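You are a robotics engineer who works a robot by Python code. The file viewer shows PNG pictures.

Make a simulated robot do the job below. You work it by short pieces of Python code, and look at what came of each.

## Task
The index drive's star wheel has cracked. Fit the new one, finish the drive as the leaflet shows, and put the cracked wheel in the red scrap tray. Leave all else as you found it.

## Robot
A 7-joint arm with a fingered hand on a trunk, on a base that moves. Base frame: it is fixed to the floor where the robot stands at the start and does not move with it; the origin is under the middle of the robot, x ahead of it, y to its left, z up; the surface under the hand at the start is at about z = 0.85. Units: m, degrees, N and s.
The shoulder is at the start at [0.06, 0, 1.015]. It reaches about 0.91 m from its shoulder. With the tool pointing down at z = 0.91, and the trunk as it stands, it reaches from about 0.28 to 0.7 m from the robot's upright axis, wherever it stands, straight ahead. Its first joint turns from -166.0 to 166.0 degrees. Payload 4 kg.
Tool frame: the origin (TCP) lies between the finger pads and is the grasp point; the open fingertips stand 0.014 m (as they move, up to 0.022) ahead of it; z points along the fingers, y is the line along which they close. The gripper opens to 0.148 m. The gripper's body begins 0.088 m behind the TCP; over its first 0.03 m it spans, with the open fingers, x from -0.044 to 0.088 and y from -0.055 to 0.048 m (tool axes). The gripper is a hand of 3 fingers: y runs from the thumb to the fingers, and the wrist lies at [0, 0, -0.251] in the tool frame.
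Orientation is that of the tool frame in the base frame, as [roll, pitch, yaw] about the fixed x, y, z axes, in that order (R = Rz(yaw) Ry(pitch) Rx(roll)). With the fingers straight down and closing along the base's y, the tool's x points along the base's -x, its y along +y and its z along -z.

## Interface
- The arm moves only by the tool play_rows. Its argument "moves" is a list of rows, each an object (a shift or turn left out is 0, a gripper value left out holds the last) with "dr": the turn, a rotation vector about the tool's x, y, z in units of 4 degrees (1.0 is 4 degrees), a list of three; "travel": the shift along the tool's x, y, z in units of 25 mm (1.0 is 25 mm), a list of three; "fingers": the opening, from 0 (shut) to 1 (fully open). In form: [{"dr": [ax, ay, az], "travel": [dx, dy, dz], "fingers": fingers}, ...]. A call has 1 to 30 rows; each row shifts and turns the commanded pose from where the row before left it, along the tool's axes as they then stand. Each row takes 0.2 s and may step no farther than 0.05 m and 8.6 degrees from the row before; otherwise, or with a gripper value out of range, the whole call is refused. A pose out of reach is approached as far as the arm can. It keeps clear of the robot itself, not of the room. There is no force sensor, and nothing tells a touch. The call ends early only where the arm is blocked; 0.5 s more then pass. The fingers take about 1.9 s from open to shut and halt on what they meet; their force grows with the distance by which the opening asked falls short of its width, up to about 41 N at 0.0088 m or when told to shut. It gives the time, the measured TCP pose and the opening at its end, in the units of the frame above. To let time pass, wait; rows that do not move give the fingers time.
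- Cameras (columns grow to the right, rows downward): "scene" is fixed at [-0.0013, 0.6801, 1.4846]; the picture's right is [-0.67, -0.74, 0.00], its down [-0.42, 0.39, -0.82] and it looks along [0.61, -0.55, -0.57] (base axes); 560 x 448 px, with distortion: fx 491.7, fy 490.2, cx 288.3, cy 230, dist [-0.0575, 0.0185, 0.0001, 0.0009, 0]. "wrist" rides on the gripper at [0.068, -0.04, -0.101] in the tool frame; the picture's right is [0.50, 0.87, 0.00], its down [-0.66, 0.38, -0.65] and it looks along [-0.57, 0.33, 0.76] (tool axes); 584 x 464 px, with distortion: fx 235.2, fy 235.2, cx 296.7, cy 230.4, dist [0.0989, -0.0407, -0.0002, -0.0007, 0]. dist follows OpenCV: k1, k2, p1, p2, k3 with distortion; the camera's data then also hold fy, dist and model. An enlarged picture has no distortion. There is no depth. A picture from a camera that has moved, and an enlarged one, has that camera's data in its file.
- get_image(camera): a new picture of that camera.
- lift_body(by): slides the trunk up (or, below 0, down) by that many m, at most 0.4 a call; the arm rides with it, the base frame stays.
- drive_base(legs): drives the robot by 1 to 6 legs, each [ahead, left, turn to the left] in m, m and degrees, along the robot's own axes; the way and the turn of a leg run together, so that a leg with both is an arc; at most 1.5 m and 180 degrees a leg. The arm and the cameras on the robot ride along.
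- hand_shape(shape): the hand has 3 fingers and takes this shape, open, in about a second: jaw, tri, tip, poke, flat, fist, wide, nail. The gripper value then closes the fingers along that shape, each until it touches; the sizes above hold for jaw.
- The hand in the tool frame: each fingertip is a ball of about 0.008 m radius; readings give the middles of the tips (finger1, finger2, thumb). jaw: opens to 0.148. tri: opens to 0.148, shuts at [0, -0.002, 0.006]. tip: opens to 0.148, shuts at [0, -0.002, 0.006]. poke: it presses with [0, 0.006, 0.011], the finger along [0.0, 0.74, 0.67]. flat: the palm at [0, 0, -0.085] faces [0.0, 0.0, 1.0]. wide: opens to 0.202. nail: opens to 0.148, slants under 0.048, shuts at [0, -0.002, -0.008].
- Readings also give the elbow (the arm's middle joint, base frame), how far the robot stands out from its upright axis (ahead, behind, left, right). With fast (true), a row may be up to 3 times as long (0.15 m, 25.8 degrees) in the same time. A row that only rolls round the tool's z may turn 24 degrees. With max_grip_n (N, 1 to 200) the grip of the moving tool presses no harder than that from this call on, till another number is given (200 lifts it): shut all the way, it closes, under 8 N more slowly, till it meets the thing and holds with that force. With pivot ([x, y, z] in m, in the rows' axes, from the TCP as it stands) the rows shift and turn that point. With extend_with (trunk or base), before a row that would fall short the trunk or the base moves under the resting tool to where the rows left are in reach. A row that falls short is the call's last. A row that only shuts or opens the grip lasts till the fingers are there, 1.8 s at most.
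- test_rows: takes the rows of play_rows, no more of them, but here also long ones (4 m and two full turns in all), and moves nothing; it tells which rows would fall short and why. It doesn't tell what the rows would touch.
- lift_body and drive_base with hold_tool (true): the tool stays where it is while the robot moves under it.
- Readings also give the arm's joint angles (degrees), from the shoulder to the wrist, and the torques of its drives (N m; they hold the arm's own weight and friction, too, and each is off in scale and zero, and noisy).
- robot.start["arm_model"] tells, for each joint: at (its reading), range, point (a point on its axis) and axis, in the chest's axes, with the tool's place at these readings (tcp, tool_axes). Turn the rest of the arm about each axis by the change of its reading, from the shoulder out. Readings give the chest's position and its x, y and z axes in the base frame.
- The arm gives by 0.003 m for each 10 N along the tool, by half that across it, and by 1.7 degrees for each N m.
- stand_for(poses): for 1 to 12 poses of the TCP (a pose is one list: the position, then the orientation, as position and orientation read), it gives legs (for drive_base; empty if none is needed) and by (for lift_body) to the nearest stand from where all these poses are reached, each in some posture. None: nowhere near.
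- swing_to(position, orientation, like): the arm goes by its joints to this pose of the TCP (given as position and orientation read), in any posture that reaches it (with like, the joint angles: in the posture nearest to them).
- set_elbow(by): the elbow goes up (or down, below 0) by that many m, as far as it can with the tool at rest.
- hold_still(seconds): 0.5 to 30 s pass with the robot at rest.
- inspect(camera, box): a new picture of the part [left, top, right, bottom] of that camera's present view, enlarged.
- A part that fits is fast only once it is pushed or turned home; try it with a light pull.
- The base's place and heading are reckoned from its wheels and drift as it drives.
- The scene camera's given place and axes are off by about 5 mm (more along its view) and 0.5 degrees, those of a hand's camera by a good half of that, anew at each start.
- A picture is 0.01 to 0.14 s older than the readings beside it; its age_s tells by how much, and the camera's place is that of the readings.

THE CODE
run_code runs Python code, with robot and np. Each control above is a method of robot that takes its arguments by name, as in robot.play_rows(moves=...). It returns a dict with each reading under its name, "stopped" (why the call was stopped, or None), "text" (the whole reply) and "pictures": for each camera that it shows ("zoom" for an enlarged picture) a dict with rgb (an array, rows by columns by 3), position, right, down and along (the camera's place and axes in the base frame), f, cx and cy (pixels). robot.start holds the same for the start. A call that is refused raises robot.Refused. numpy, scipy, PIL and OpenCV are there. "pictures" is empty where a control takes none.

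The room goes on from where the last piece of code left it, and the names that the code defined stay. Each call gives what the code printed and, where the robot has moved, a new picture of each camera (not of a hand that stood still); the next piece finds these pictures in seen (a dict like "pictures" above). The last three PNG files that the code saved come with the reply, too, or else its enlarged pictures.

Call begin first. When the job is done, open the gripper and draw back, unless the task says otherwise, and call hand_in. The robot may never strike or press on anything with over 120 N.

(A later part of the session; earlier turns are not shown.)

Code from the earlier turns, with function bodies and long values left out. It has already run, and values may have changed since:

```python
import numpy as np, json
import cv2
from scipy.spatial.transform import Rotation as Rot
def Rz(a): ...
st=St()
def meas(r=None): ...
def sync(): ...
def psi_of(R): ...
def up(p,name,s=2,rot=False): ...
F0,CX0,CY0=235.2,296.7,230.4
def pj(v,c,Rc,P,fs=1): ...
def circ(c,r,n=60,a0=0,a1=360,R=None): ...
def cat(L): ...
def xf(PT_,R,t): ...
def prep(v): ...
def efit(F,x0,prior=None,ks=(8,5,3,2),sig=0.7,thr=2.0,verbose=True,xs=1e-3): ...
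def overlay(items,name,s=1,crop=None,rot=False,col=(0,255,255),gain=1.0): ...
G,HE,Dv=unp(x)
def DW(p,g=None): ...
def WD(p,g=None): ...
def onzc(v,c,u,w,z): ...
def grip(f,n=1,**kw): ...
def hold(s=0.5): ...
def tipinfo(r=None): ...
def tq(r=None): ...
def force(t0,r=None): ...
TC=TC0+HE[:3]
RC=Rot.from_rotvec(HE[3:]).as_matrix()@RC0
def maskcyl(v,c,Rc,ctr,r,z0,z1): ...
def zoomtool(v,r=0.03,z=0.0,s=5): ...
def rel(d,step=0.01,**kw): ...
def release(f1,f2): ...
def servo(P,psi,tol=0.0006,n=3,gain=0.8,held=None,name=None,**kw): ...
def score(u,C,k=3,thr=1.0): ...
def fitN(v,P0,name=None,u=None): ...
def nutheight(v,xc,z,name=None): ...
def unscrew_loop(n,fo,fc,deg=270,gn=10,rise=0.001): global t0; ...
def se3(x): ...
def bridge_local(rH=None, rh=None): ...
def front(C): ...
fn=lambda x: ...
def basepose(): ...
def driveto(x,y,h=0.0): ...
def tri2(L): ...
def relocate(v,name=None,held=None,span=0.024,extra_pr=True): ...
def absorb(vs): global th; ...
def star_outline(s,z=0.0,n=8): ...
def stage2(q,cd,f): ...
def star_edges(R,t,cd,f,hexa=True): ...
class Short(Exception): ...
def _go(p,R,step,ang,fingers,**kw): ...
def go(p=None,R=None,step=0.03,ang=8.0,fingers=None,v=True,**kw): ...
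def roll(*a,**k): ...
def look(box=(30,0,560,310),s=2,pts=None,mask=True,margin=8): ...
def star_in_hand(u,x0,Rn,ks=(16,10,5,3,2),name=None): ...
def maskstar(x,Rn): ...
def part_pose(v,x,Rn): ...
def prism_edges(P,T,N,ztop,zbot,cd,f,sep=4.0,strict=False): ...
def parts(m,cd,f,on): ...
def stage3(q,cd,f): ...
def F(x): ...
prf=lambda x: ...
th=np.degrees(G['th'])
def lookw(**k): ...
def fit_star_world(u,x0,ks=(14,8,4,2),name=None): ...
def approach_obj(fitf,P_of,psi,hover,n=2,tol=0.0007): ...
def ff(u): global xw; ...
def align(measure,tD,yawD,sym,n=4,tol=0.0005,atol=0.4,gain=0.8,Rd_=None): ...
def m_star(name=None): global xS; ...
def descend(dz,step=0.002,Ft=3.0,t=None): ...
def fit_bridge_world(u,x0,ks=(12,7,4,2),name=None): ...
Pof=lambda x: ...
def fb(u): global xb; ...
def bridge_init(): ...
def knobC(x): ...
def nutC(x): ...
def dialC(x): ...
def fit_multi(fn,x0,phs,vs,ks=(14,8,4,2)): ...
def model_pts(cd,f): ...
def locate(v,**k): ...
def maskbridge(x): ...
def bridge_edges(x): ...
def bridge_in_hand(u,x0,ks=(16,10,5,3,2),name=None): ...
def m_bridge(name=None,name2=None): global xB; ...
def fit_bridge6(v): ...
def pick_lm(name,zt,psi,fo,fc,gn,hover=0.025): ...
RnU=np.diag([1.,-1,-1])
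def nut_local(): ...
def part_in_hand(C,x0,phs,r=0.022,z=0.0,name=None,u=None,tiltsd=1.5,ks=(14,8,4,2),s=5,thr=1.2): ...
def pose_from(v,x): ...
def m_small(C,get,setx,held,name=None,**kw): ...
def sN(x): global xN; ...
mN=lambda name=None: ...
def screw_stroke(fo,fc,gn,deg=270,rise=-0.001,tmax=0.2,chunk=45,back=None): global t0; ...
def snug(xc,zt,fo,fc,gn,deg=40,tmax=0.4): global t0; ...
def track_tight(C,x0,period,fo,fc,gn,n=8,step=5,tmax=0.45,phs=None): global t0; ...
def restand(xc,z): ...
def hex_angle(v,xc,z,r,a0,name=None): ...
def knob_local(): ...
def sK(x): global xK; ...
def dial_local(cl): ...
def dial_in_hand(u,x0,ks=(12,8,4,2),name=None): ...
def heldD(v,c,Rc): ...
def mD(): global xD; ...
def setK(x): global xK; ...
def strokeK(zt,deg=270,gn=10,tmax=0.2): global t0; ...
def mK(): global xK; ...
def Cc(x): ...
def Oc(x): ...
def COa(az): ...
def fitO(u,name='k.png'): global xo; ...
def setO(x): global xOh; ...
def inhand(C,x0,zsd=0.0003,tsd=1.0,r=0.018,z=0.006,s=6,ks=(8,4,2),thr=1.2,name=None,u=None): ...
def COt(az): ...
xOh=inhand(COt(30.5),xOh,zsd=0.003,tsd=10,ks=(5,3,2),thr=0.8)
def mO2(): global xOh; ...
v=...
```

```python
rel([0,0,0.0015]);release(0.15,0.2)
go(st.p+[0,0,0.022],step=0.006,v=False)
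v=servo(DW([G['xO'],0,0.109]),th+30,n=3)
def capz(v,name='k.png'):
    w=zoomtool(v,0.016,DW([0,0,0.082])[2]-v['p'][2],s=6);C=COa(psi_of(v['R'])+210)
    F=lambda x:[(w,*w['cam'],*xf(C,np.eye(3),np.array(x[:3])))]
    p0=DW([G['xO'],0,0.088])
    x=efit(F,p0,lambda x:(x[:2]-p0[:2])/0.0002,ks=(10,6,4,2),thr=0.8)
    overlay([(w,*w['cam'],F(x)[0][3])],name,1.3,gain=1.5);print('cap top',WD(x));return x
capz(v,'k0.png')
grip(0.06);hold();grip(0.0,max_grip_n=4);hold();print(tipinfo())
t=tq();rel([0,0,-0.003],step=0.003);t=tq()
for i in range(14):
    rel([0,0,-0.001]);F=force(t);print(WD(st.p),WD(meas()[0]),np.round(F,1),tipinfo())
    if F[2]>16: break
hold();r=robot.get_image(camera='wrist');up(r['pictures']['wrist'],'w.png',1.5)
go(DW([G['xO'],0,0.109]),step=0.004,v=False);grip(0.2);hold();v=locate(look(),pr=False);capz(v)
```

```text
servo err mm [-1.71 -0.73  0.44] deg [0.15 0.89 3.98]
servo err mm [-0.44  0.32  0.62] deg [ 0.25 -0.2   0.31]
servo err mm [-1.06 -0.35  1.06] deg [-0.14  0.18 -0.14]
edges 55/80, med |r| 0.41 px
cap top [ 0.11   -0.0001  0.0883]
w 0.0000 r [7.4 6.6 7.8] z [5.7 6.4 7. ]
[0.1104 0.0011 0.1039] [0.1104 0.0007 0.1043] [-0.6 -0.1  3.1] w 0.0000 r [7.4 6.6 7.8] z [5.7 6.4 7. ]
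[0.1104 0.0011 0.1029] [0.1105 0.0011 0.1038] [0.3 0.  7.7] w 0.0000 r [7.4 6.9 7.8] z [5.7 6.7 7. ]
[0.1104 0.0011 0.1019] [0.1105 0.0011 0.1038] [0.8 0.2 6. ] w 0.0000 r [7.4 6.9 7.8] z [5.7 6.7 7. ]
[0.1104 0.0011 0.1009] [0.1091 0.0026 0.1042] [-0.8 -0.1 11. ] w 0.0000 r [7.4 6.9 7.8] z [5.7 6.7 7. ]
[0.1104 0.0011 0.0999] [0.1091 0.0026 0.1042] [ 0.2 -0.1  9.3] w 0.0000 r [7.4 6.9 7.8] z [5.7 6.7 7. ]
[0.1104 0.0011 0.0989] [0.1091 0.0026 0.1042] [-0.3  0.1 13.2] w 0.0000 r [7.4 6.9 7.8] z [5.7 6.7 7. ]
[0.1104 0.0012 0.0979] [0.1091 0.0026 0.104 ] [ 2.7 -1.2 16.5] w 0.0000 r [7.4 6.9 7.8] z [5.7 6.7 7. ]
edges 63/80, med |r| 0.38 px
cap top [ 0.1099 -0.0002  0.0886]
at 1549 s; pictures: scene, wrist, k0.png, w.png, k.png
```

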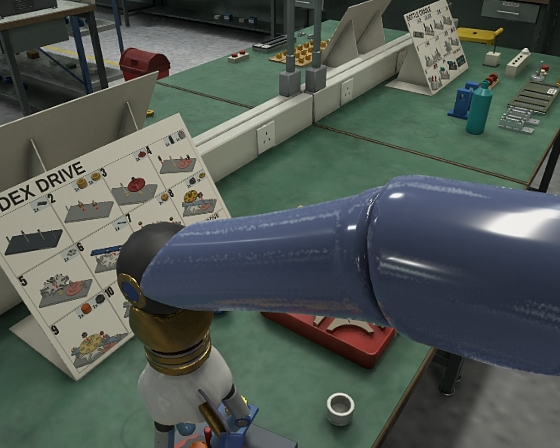

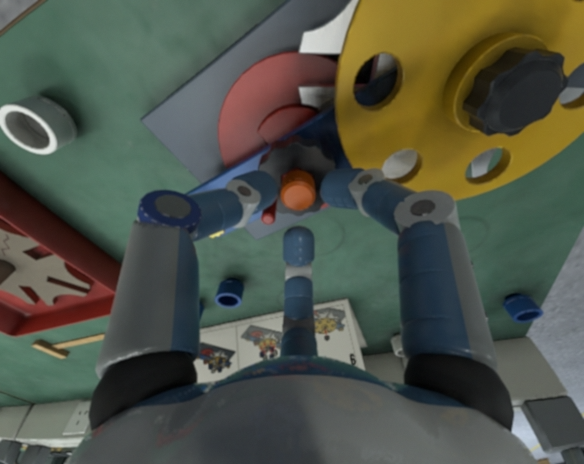

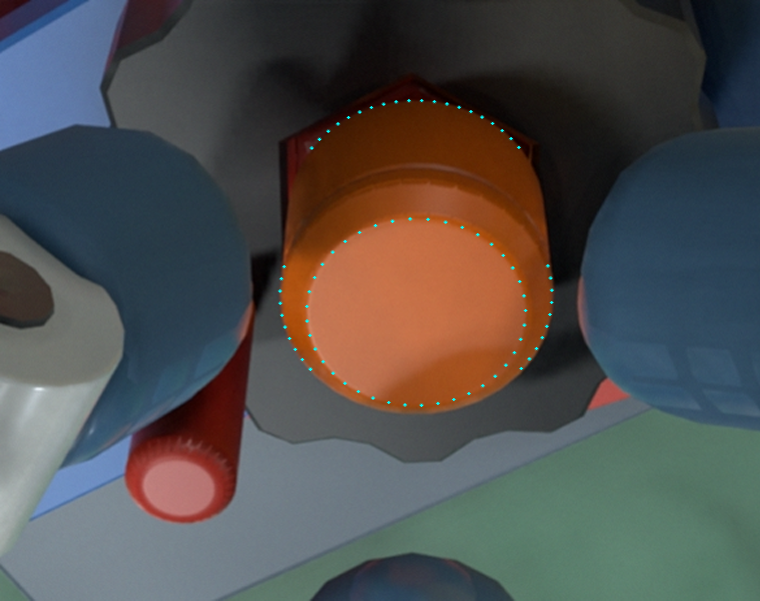

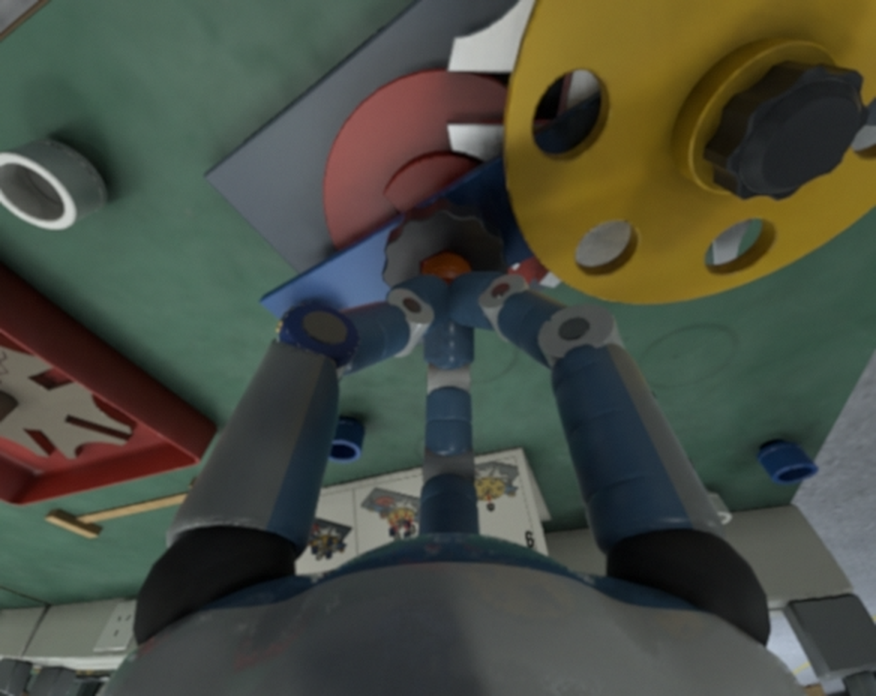

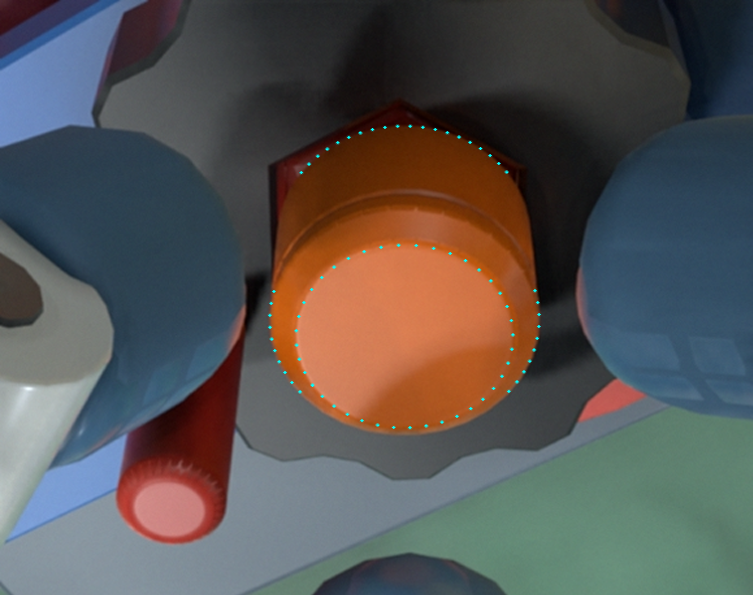

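```python
v=servo(DW([G['xO'],0,0.100]),th+30,n=2)
go(DW([G['xO'],0,0.0915]),step=0.003,v=False);v=servo(DW([G['xO'],0,0.0885]),th+30,n=3)
grip(0.17);hold();grip(0,max_grip_n=6);hold();print(tipinfo())
rel([0,0,0.0005]);descend.t=tq()
xOh=np.array([0.0005,-0.001,0,0,0,0]);xOh=inhand(COt(30.5),xOh,zsd=0.001,tsd=1,ks=(14,8,4,2));
for i in range(6):
    rel([0,0,0.0006]);v=mO2()
    if force(descend.t)[2]<-3.5: break
```

```text
servo err mm [ 1.35 -1.08 -8.04] deg [-0.13  0.13 -0.16]
servo err mm [-0.43  0.56 -0.32] deg [-0.13  0.08 -0.18]
servo err mm [-0.56  0.25 -3.72] deg [-0.16  0.03 -0.19]
servo err mm [-0.74  0.49  1.17] deg [ 0.06  0.29 -0.31]
servo err mm [0.35 0.41 0.18] deg [ 0.03 -0.14  0.13]
w 0.0237 r [18.7 17.2 17.2] z [5.4 5.  6.1]
in hand [ 0.64  0.2  -0.09] [-0.5 -0.2] score 27
in hand [ 0.94  0.02 -0.07] [-0.9 -0.1] score 27
top [0.1096 0.0005 0.0889] bottom [0.1095 0.0008 0.0732] axis [ 0.0062 -0.0163  0.9998] tcp [0.1105 0.001  0.0888] [ 0.1 -0.3 -2.4] w 0.0238 r [18.7 17.2 17.2] z [5.4 5.  6.1]
in hand [ 1.66 -0.59 -0.56] [-0.9  0.7] score 24
top [ 0.1094 -0.0013  0.0905] bottom [ 0.1094 -0.0011  0.0748] axis [-0.0016 -0.0168  0.9999] tcp [0.1105 0.     0.09  ] [-1.  -0.4 -3.4] w 0.0227 r [17.9 17.2 16.4] z [4.7 5.  5.8]
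in hand [ 1.77 -0.42 -0.63] [-1.2  0.7] score 24
top [ 0.1093 -0.0016  0.0909] bottom [ 0.1093 -0.0013  0.0752] axis [ 0.0002 -0.0216  0.9998] tcp [ 0.1106 -0.0004  0.0903] [ 0.4  0.8 -5.5] w 0.0230 r [17.9 17.2 15.7] z [4.7 5.  4.7]
at 1560 s; pictures: scene, wrist, h.png
```

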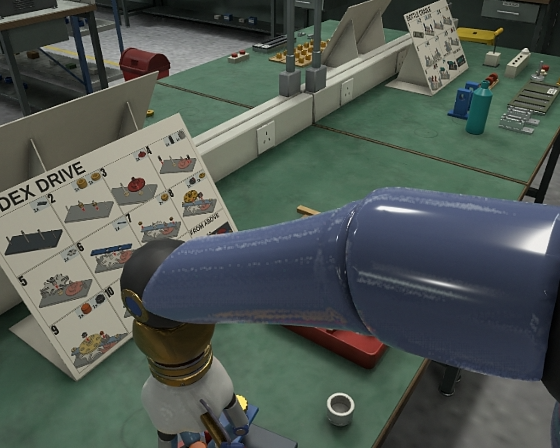

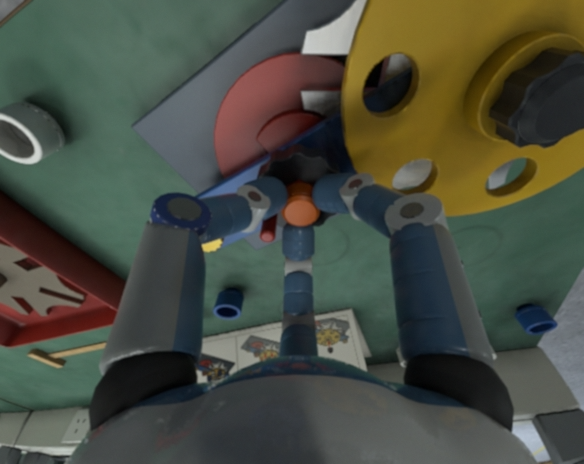

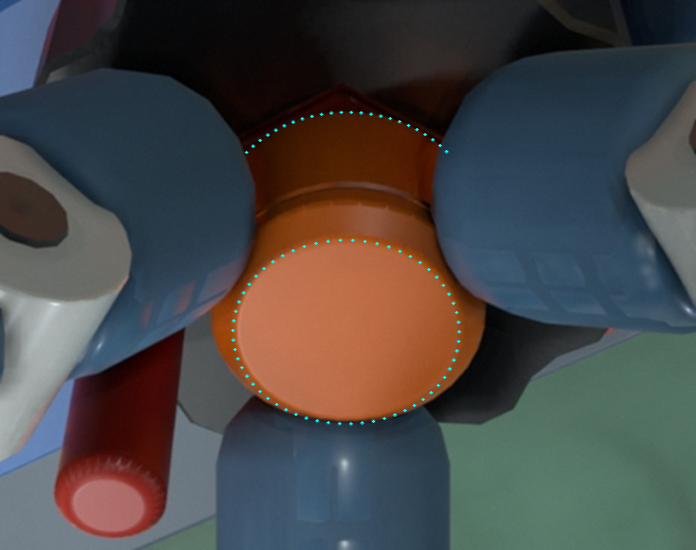

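```python
rel([0,0,-0.002]);release(0.15,0.2)
go(DW([G['xO'],0,0.109]),step=0.005,v=False);v=servo(DW([G['xO'],0,0.109]),th+30,n=2);capz(v,'k0.png')
grip(0.06);hold();grip(0.0,max_grip_n=4);hold()
rel([0,0,-0.001]);t=tq()
for i in range(16):
    rel([0,0,-0.001]);F=force(t)
    if F[2]>20: break
print(WD(st.p),WD(meas()[0]),np.round(F,1),tipinfo())
go(DW([G['xO'],0,0.109]),step=0.004,v=False);grip(0.2);hold();v=locate(look(),pr=False);capz(v)
st.on['orange']=True
```

```text
servo err mm [-0.71 -1.2  -1.12] deg [ 0.06 -0.02  0.15]
servo err mm [-0.84  0.11  0.11] deg [ 0.08 -0.04  0.14]
edges 61/80, med |r| 0.38 px
cap top [ 0.1099 -0.0002  0.0886]
[0.1108 0.0007 0.0979] [0.1109 0.0003 0.1034] [-0.3  0.  20.3] w 0.0000 r [7.5 6.7 6.9] z [5.9 6.1 6. ]
edges 61/80, med |r| 0.37 px
cap top [ 0.1099 -0.0002  0.0886]
at 1576 s; pictures: scene, wrist, k0.png, k.png
```

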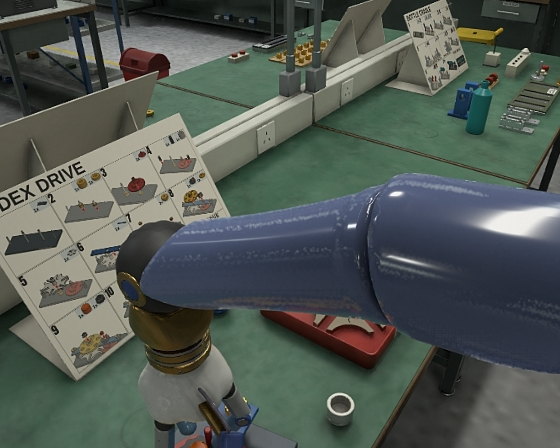

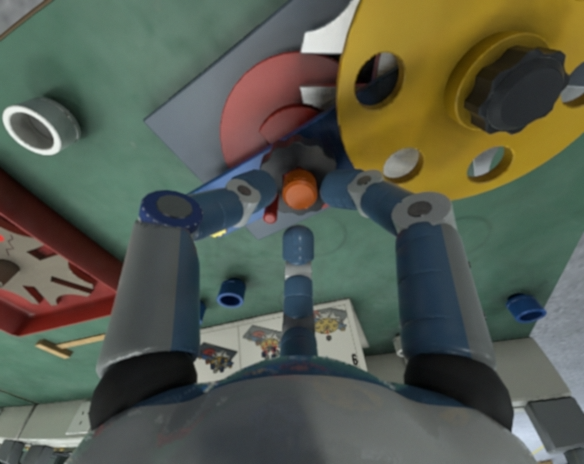

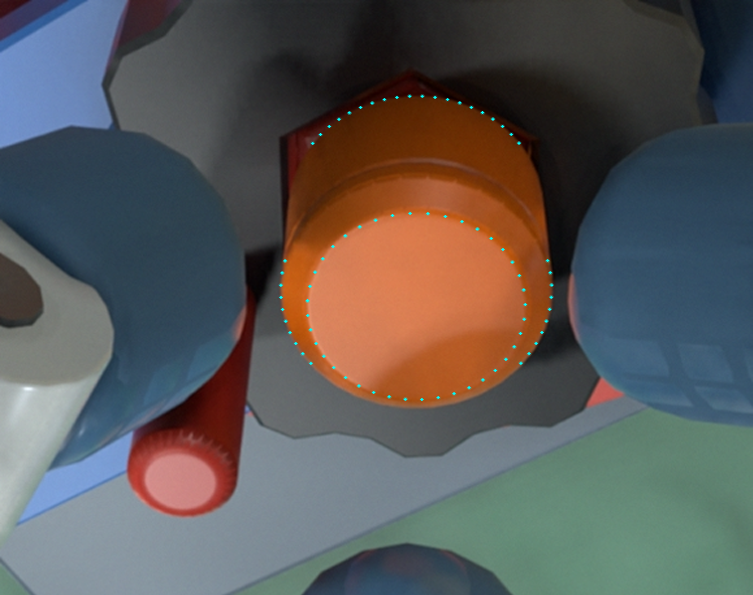

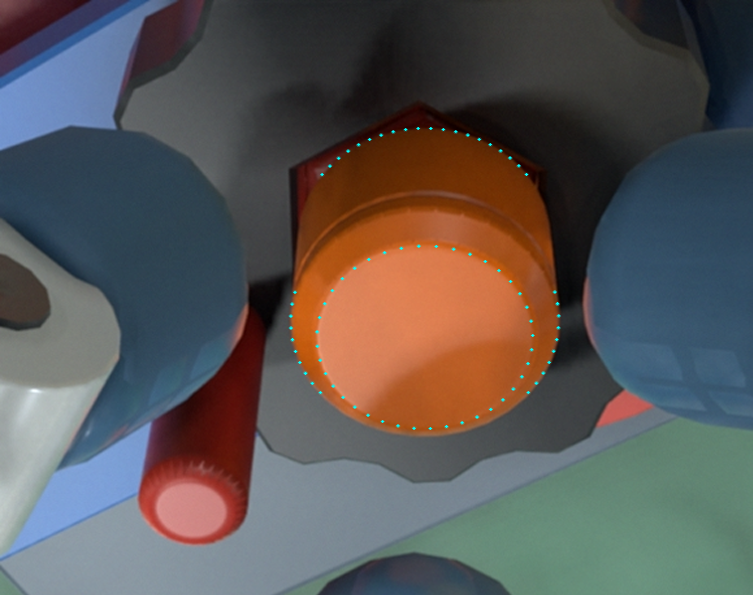

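```python
go(st.p+[0,0,0.03],step=0.01,v=False)
pc=DW([0.3084,0.1435,0.021]);psiC=th+39
go([pc[0],pc[1],1.0],psiC,fingers=0.38,v=False)
def cupview(pc,s=5,r=0.024): return lookw(pts=[pc+[a,b,z] for a in(-r,r) for b in(-r,r) for z in(0,-0.03)],s=s,margin=2)
go(pc+Rz(psiC+210)@[0.0,0,0.06],step=0.015,v=False);hold();u1=cupview(pc)
go(pc+[0,0,0.022],step=0.01,v=False);hold();u2=cupview(pc)
up(u1,'a.png',1.2);up(u2,'b.png',1.2)
```

```text
at 1583 s; pictures: scene, wrist, a.png, b.png
```

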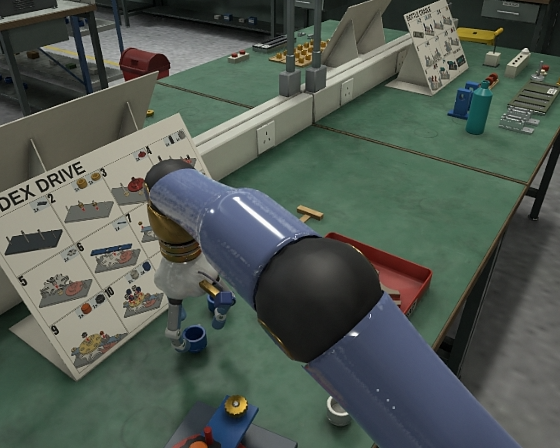

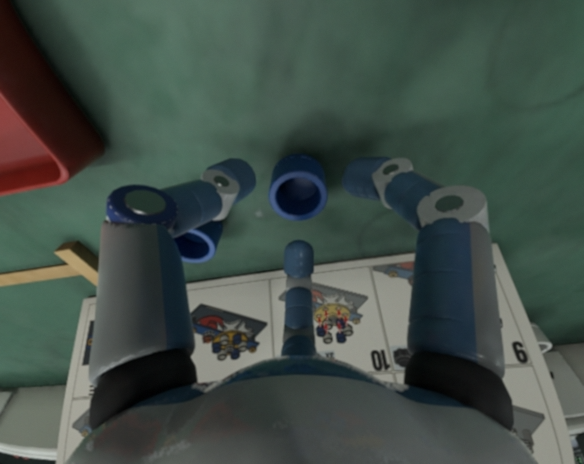

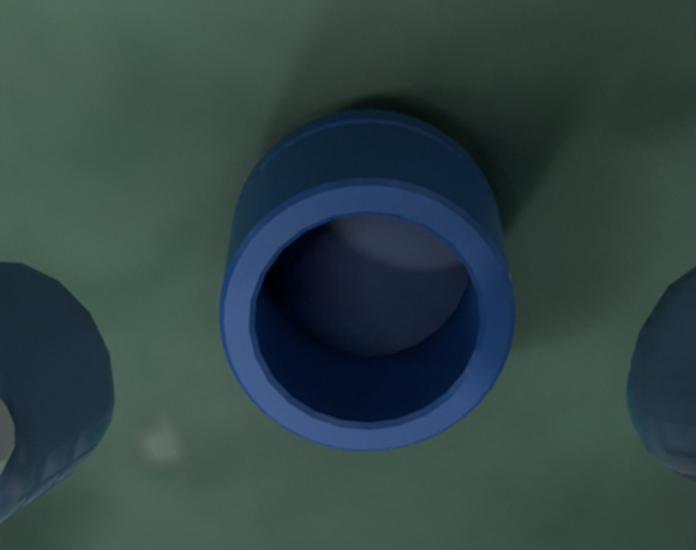

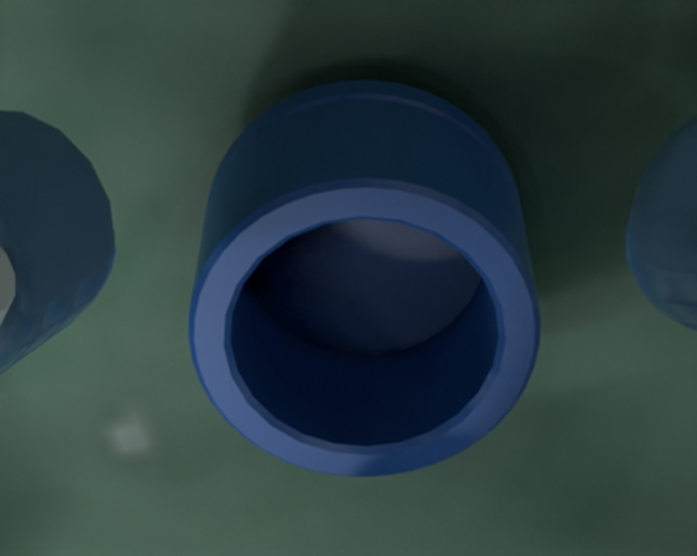

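```python
def CUP(az,ro=0.0186,ri=0.0146,hb=0.026):
    return cat([circ([0,0,-0.0003],ro,44,az+75,az+285),circ([0,0,-0.0002],ri,24,az-70,az+70),circ([0,0,-hb],ro,16,az-50,az+50)])
def F(x): return [(u,*u['cam'],*xf(CUP(psi_of(u['Rm'])+210,*x[3:6]),np.eye(3),np.array(x[:3])+(x[6:9] if u is u1 else 0))) for u in(u1,u2)]
p0=onzc(u2,u2['cam'],365/1.2,333/1.2,pc[2])
x=efit(F,[*p0,0.0186,0.0146,0.026,0,0,0],lambda x:np.r_[x[6:8]/0.0005,x[8]/0.0001],ks=(14,8,4,2),thr=0.8);print(WD(x[:3]),x[3:]*1e3,efit.sd*1e3)
for it,n in zip(F(x),('a.png','b.png')): overlay([it[:4]],n,1.2,gain=1.6)
```

```text
edges 157/168, med |r| 0.19 px
[0.3101 0.1457 0.0181] [18.9627 14.4124 28.2435 -0.3524  0.2157 -0.0002] [0.4463 0.022  0.6832 0.0937 0.0763 0.2191 0.0912 0.0271 0.1   ]
at 1583 s; pictures: a.png, b.png
```

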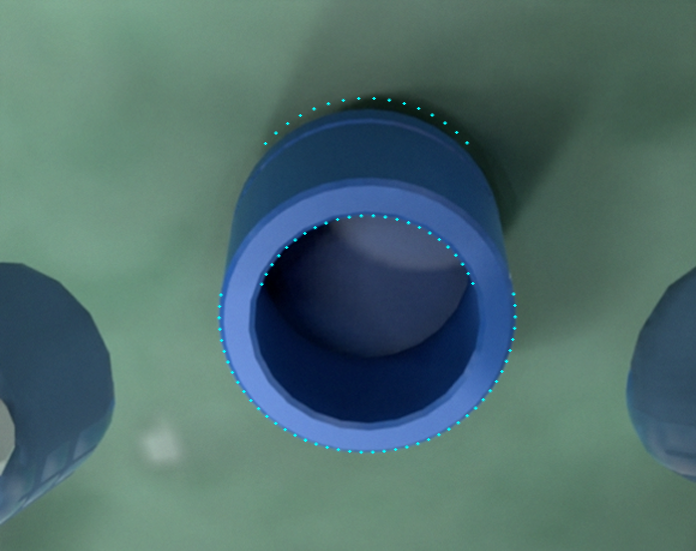

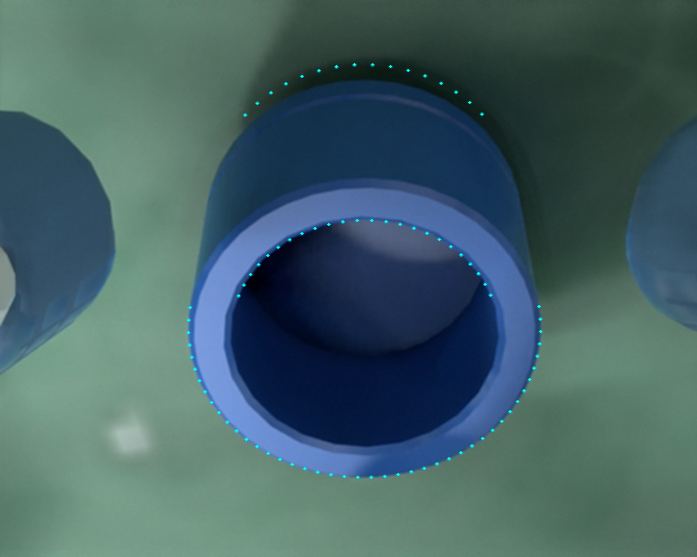

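```python
pc=np.r_[x[:2],x[2]];sync()
go(pc+[0,0,0.004],psiC,step=0.006,v=False);hold();u3=cupview(pc)
def F(x): return [(u,*u['cam'],*xf(CUP(psi_of(u['Rm'])+210,*x[3:6]),np.eye(3),np.array(x[:3])+o)) for u,o in((u1,x[6:9]),(u2,x[9:12]),(u3,0))]
x3=efit(F,[*x[:3],0.0189,0.0144,0.0245,*x[6:9],0,0,0],lambda x:np.r_[x[6:12]/0.0003],ks=(6,5,4,2),thr=0.8);print(WD(x3[:3]),x3[3:]*1e3,efit.sd*1e3)
for it,n in zip(F(x3),('a.png','b.png','c.png')): overlay([it[:4]],n,1.2,gain=1.6)
print(WD(u3['pm']))
```

```text
edges 204/252, med |r| 0.18 px
[0.3103 0.1463 0.0172] [19.064  14.4998 24.161  -0.5089  0.1086 -0.07   -0.1252 -0.117   0.0987] [0.6155 0.0489 0.8655 0.1271 0.1013 0.2105 0.1119 0.0469 0.2887 0.1037 0.0464 0.1561]
[0.3097 0.1464 0.0238]
at 1584 s; pictures: scene, wrist, a.png, b.png, c.png
```

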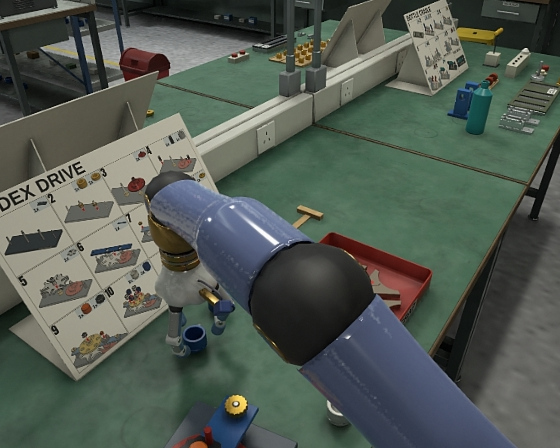

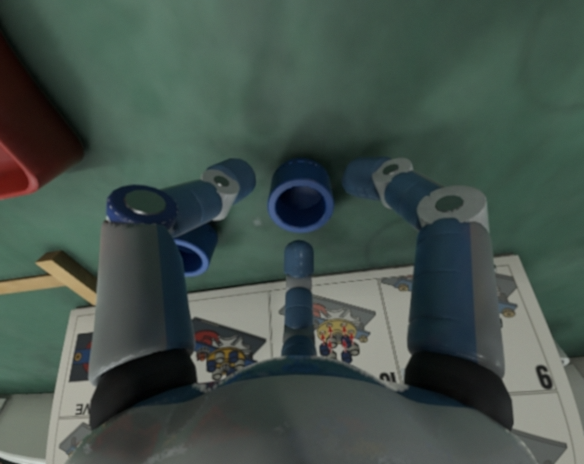

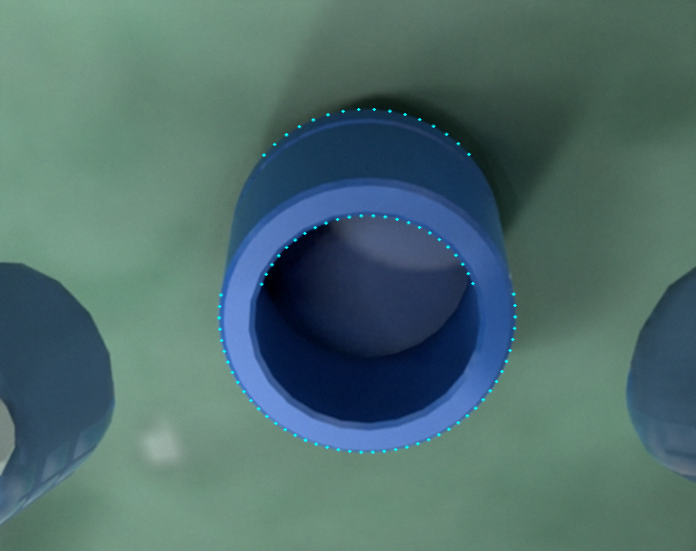

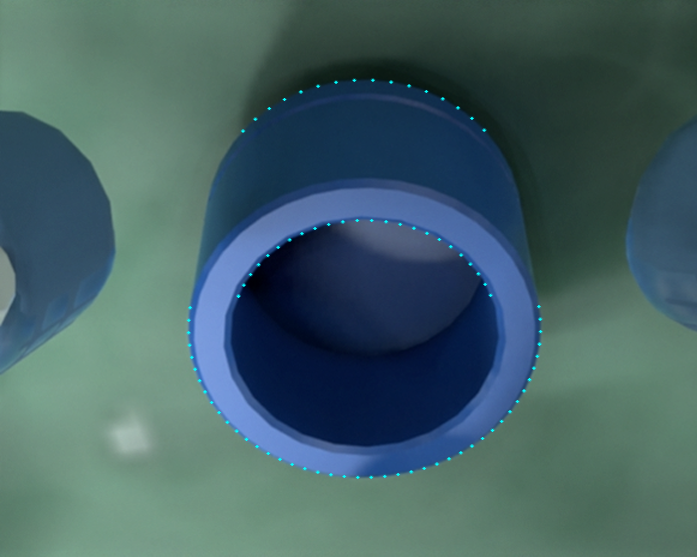

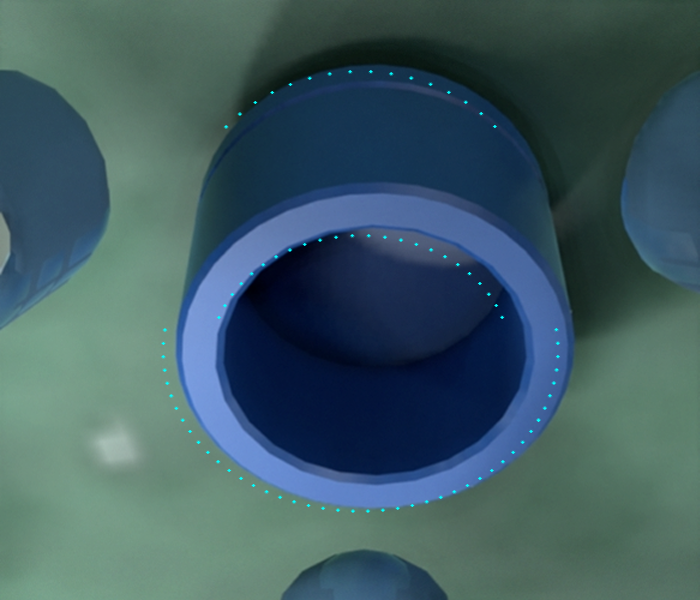

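```python
CUPH=CUP(30.5,0.019,0.01445,0.024)
def cuprel(x0,name='h.png',tsd=0.3,zsd=0.01,span=0.003,ks=(6,4,2),thr=0.8):
    x0=np.array(x0,float);r=0.024+span
    P=np.array([[x0[0]+a*r,x0[1]+b*r,x0[2]+z] for a in(-1,1) for b in(-1,1) for z in(0,0.02)]);uv=(P-TC)@RC;uv=uv[:,:2]/uv[:,2:]*F0+[CX0,CY0]
    u=look(box=(uv[:,0].min(),uv[:,1].min(),uv[:,0].max(),uv[:,1].max()),s=4.5);u2=dict(u);u2['cam']=(TC,RC)
    fn=lambda x:xf(CUPH,RnU@Rot.from_rotvec([x[3],x[4],0]).as_matrix(),np.array(x[:3]))
    if span>0:
        im=prep(u2);gx=cv2.GaussianBlur(cv2.Sobel(im,cv2.CV_32F,1,0)/8,(0,0),1.2);gy=cv2.GaussianBlur(cv2.Sobel(im,cv2.CV_32F,0,1)/8,(0,0),1.2);H_,W_=u['ok'].shape;best=(-1,)
        P0,T0=fn(x0);uv0=pj(u2,TC,RC,P0);d=pj(u2,TC,RC,P0+T0*1e-4)-uv0;d/=np.linalg.norm(d,axis=1)[:,None];nr=np.c_[-d[:,1],d[:,0]]
        for dz in(-0.002,0,0.002):
          for dx in np.arange(-span-0.0012,span+0.00121,0.0003):
            for dy in np.arange(-span,span+1e-6,0.0003):
                uv=np.round(pj(u2,TC,RC,P0+[dx,dy,dz])).astype(int);k=(uv[:,0]>=0)&(uv[:,0]<W_)&(uv[:,1]>=0)&(uv[:,1]<H_)
                e=np.linalg.norm(gx[uv[k,1],uv[k,0]]*nr[k,0:1]+gy[uv[k,1],uv[k,0]]*nr[k,1:2],axis=1);s_=np.minimum(e,6).sum()
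                if s_>best[0]: best=(s_,dx,dy,dz)
        xi=x0[:5]+np.r_[best[1:],0,0]
    else: xi=x0[:5]
    x=efit(lambda x:[(u2,TC,RC,*fn(x))],xi,lambda x:np.r_[(x[2]-x0[2])/zsd,x[3:5]/np.radians(tsd)],ks=ks,verbose=False,thr=thr)
    print('cup in tool',np.round(x[:3]*1e3,2),np.round(np.degrees(x[3:]),1),'score',round(score(u2,fn(x),3,thr)))
    if name: overlay([(u2,TC,RC,fn(x)[0])],name,1.0,gain=1.4)
    return np.r_[x,0]
def cupcentre(x,zrel,n=3,tol=0.0008):
    """bring the rim's middle to [0,0,zrel] of the tool"""
    for i in range(n+1):
        hold();x=cuprel(x);e=x[:3]-[0,0,zrel]
        if i==n or (np.linalg.norm(e[:2])<tol and abs(e[2])<0.0015): break
        sync_=st.R@e;g=1.0 if np.linalg.norm(e)>0.003 else 0.85
        rel(g*sync_,step=0.006);x[:3]-=g*e
    return x
def cupgrab(x,gn=6):
    t=tq();grip(0.30);hold();grip(0,max_grip_n=gn);hold();print(tipinfo(),np.round(force(t),1))
    for i in range(3): rel([0,0,0.004],step=0.004)
    rel([0,0,0.03],step=0.01);hold();print(tipinfo())
    return cuprel(np.r_[0,0,x[2],0,0,0],tsd=2,zsd=0.001)
x=cupcentre([0,0,0.006,0,0,0],-0.001)
xC=cupgrab(x)
```

```text
cup in tool [1.48 0.11 5.57] [ 0.1 -0.2] score 81
cup in tool [-0.77  0.75 -1.86] [ 0.  -0.1] score 66
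cup in tool [-0.39 -0.6  -0.3 ] [ 0.1 -0.1] score 70
w 0.0350 r [24.5 24.3 23.8] z [4.6 5.9 6.3] [-0.1  0.  -0.6]
w 0.0350 r [25.1 24.3 23.8] z [5.5 5.9 6.3]
cup in tool [-0.44  0.35 -1.03] [-0.  -0.2] score 47
at 1593 s; pictures: scene, wrist, h.png
```

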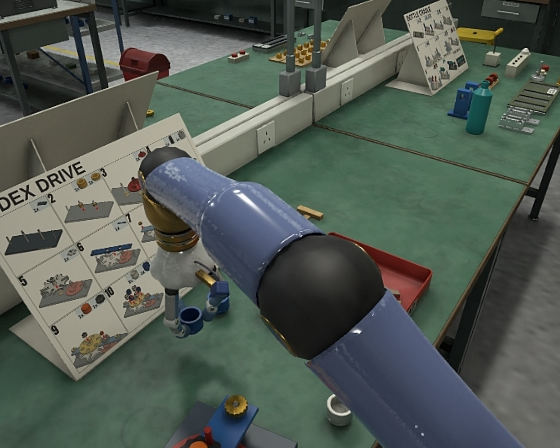

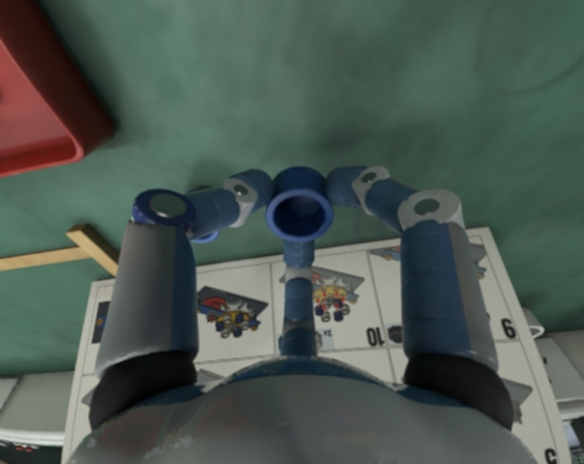

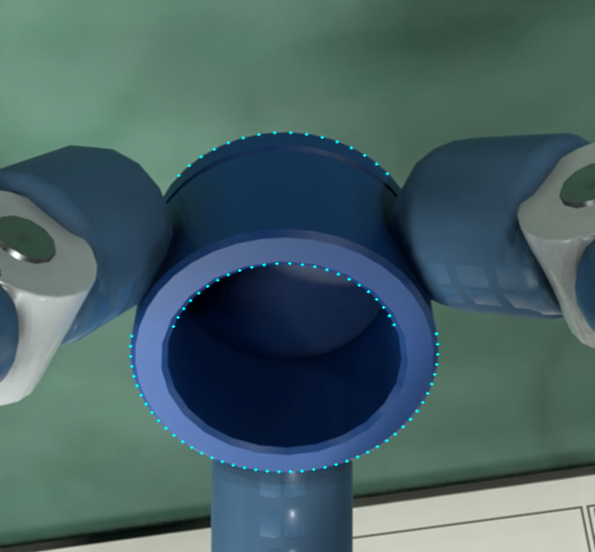

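```python
CUPS={}
def hole(a):
    k=round((np.radians(a)-G['ah'])/(np.pi/3));b=G['ah']+k*np.pi/3;return np.array([G['Rh']*np.cos(b),G['Rh']*np.sin(b)])
def heldC(v,c,Rc,inhand=True):
    if inhand: maskcyl(v,c,Rc,v['pm'],0.022,v['pm'][2]-0.034,v['pm'][2]+0.004)
    for a in CUPS: maskcyl(v,c,Rc,DW([*hole(a),0]),0.021,G['oz']+0.064,G['oz']+0.093)
    maskcyl(v,c,Rc,DW([0,0,0]),0.02,G['oz']+0.066,G['oz']+0.101)
freeC=lambda v,c,Rc:heldC(v,c,Rc,False)
def mC():
    global xC
    xC=cuprel(xC,tsd=2,zsd=0.0005,span=0,name='h.png');v=locate(look(),held=heldC,pr=False,name='loc.png');x0=xC.copy();x0[3:5]*=0.7
    R_,t_=pose_from(v,x0);return v,R_,t_
def cupover(a,psi,zh=0.104):
    go([st.p[0],st.p[1],max(st.p[2],1.015)],step=0.025,v=False)
    P=DW([*hole(a),0]);go([P[0],P[1],st.p[2]],psi,v=False);go([P[0],P[1],G['oz']+0.135],step=0.01,v=False)
    align(mC,[*hole(a),0.132],0,None,n=2,atol=0.8)
    rel([0,0,zh-0.132+0.002],step=0.007)
    return align(mC,[*hole(a),zh],0,None,n=5,atol=0.8,tol=0.0005)
v,R_,t_=cupover(30,th);print(WD(t_),hole(30),np.degrees(G['ah']))
```

```text
cup in tool [-0.24  0.48 -0.79] [0.8 0.8] score 49
part err mm (drive axes) [-0.12  0.11 -3.34] deg [0.73 0.69 0.  ]
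cup in tool [-0.28  0.46 -0.76] [0.8 0.6] score 49
part err mm (drive axes) [-0.03 -0.23  0.04] deg [0.3 0.4 0. ]
cup in tool [-0.79  0.27 -0.87] [ 0.4 -0.3] score 48
part err mm (drive axes) [-0.63  0.55 -1.71] deg [-0.01 -0.39  0.  ]
cup in tool [-0.07  0.02 -0.99] [0.4 0.5] score 45
part err mm (drive axes) [ 0.97 -1.25 -0.23] deg [-0.05  0.21 -0.  ]
cup in tool [ 0.01 -0.   -1.08] [0.5 0.7] score 46
part err mm (drive axes) [-0.34 -0.42  0.27] deg [0.08 0.34 0.  ]
cup in tool [-0.1   0.05 -0.94] [0.3 0.9] score 45
part err mm (drive axes) [-0.73  0.33 -0.31] deg [-0.11  0.48 -0.  ]
cup in tool [-0.42  0.28 -0.94] [0.6 0.2] score 49
part err mm (drive axes) [-0.51  0.12  0.2 ] deg [ 0.12 -0.04 -0.  ]
[0.0472 0.0266 0.1038] [0.0467 0.0267] -30.27592170743757
at 1605 s; pictures: scene, wrist, h.png, loc.png
```

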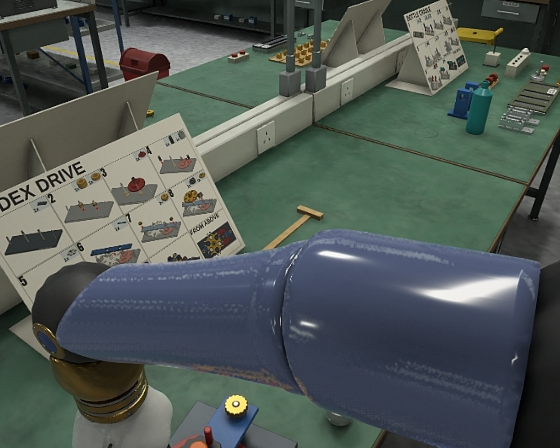

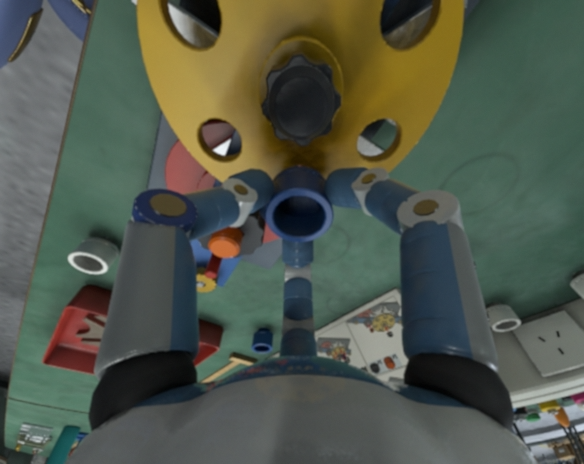

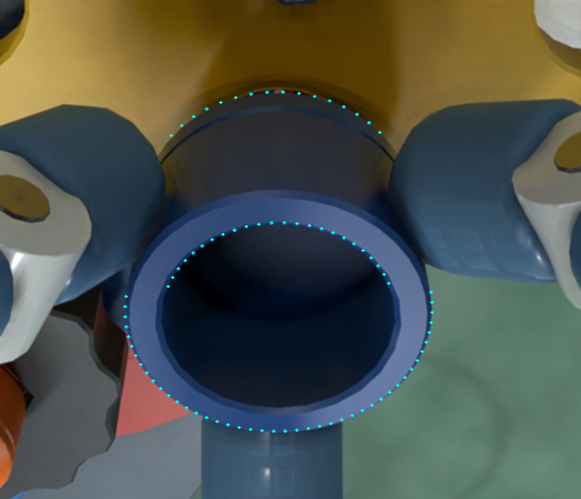

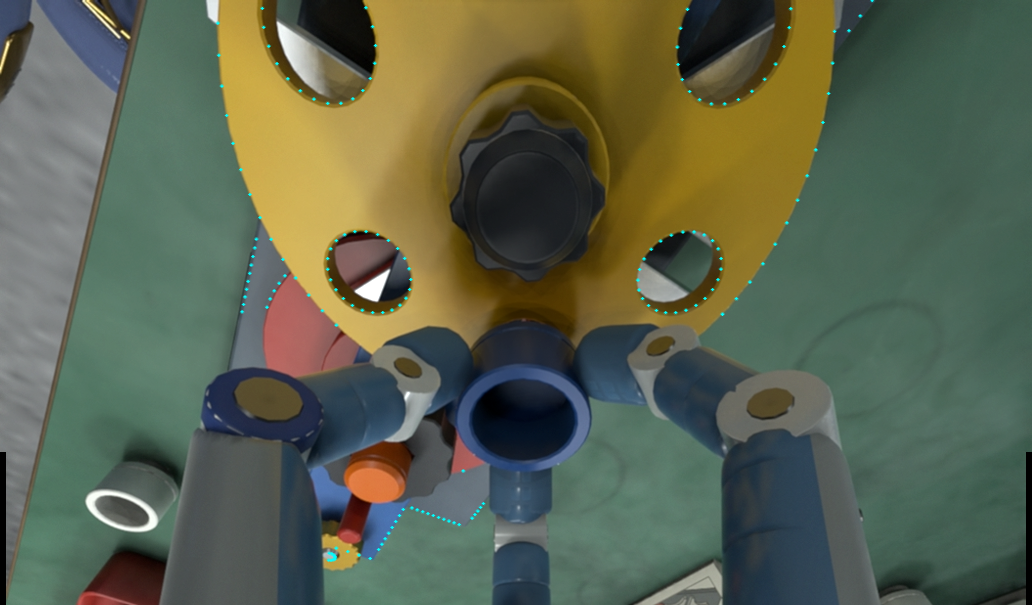

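```python
def cupstate():
    hold();v,R_,t_=mC();print('rim',WD(t_),'tilt',np.round(R_[:,2]@Rz(th),3),'tcp',WD(v['p']),np.round(force(descend.t),1));return v,R_,t_
ok=descend(0.016,step=0.0015,Ft=3.5);print(ok)
v,R_,t_=cupstate()
```

```text
0.9647 [0.2998 0.6148 0.9649] [-0.3 -0.1  0.8] 0.0339
   0.9632 [0.3013 0.6164 0.9643] [ 0.4 -0.  -1.4] 0.0339
   0.9617 [0.3005 0.6164 0.9625] [ 0.1 -0.2 -0.1] 0.0339
   0.9602 [0.3012 0.6168 0.9601] [ 0.5  0.1 -0.7] 0.0339
   0.9587 [0.3004 0.6155 0.9597] [ 0.  -0.2 -0.3] 0.0339
   0.9572 [0.3001 0.616  0.957 ] [-0.1  0.   0.1] 0.0339
   0.9557 [0.302  0.6158 0.9581] [-0.3 -0.2  0.3] 0.0339
   0.9542 [0.3016 0.6153 0.9549] [-0.1  0.1 -0.6] 0.0339
   0.9527 [0.3011 0.6151 0.9534] [ 0.1 -0.1 -0.4] 0.0339
   0.9512 [0.3004 0.6153 0.9514] [ 1.9 -0.7  1.1] 0.0346
True
cup in tool [-0.68  0.42 -1.34] [ 0.9 -0.1] score 47
rim [0.0467 0.0275 0.0889] tilt [0.002 0.005 1.   ] tcp [0.046  0.0271 0.0876] [ 1.7 -0.7  1.2]
at 1612 s; pictures: scene, wrist, h.png, loc.png
```

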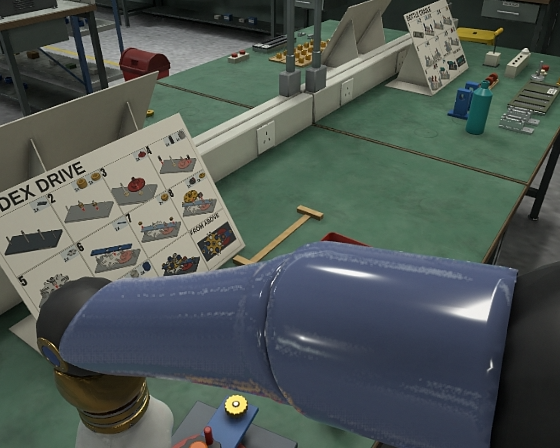

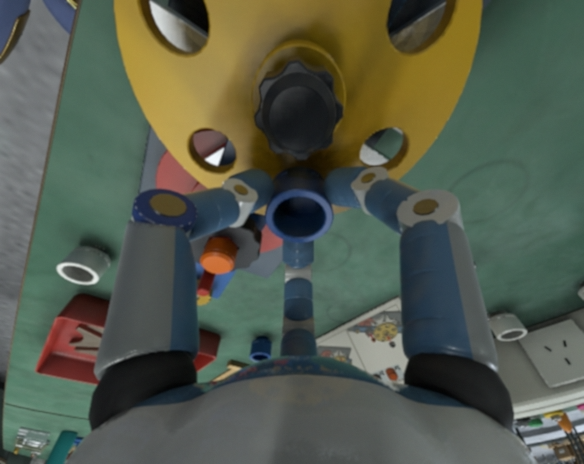

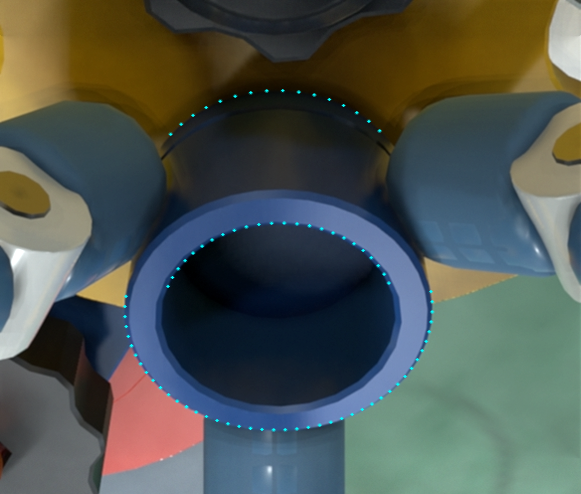

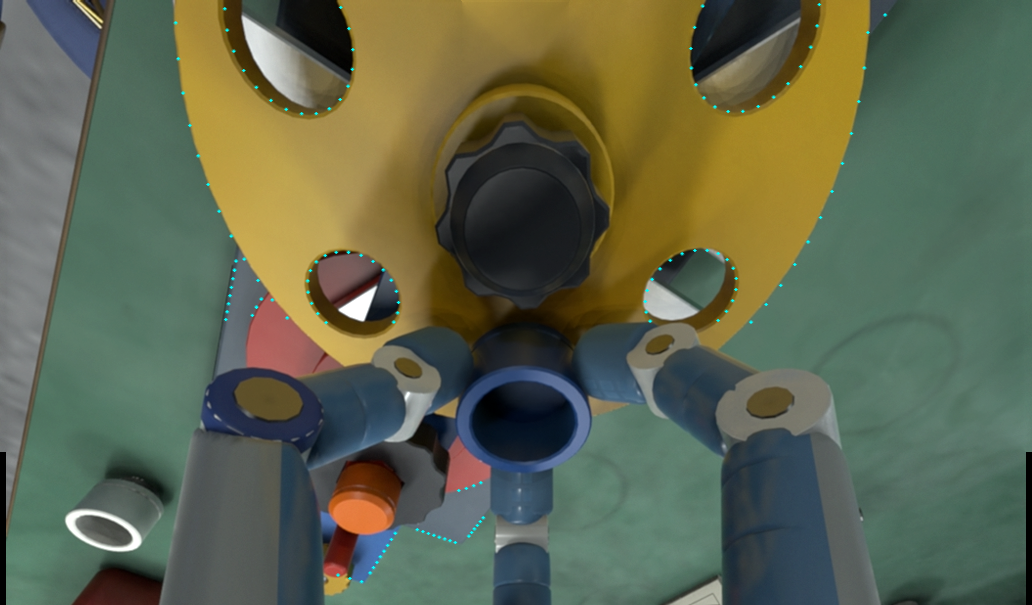

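```python
ok=descend(0.005,step=0.001,Ft=8,t=descend.t);print(ok)
v,R_,t_=cupstate()
for i in range(4):
    rel([0,0,0.0015]);v,R_,t_=cupstate()
    if force(descend.t)[2]<-5: break
```

```text
0.9502 [0.3002 0.6148 0.951 ] [ 0.5 -0.5  2.8] 0.0348
   0.9492 [0.3002 0.615  0.9511] [ 1.  -0.5  2.3] 0.0348
   0.9482 [0.301  0.6142 0.9507] [ 0.8 -0.5  5.6] 0.0347
   0.9472 [0.3015 0.615  0.9491] [ 0.4 -0.6  6.8] 0.0348
   0.9462 [0.3016 0.6138 0.9507] [1.4 0.4 8.6] 0.0351
False
cup in tool [-0.01  0.24 -1.59] [-1.5  2.1] score 20
rim [0.0468 0.0268 0.0864] tilt [-0.023 -0.031  0.999] tcp [0.0468 0.0266 0.0848] [1.5 0.4 7.8]
cup in tool [ 0.04 -0.03 -1.85] [-2.9  3.7] score 27
rim [0.0464 0.0268 0.0874] tilt [-0.041 -0.048  0.998] tcp [0.0464 0.0268 0.0855] [ 1.1 -0.   4.5]
cup in tool [ 1.05 -0.58 -2.85] [-2.2  5. ] score 30
rim [0.0452 0.0264 0.0884] tilt [-0.061 -0.036  0.998] tcp [0.0462 0.027  0.0856] [1.2 0.2 2.2]
cup in tool [ 1.42 -1.14 -2.91] [-3.4  5.1] score 33
rim [0.0449 0.0256 0.0896] tilt [-0.063 -0.049  0.997] tcp [0.0463 0.0268 0.0867] [ 1.  -0.1  0.3]
cup in tool [ 1.41 -1.3  -2.45] [-3.9  6. ] score 34
rim [0.045  0.0248 0.0907] tilt [-0.072 -0.055  0.996] tcp [0.0464 0.0261 0.0883] [ 1.5 -0.2 -0.2]
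at 1619 s; pictures: scene, wrist, h.png, loc.png
```

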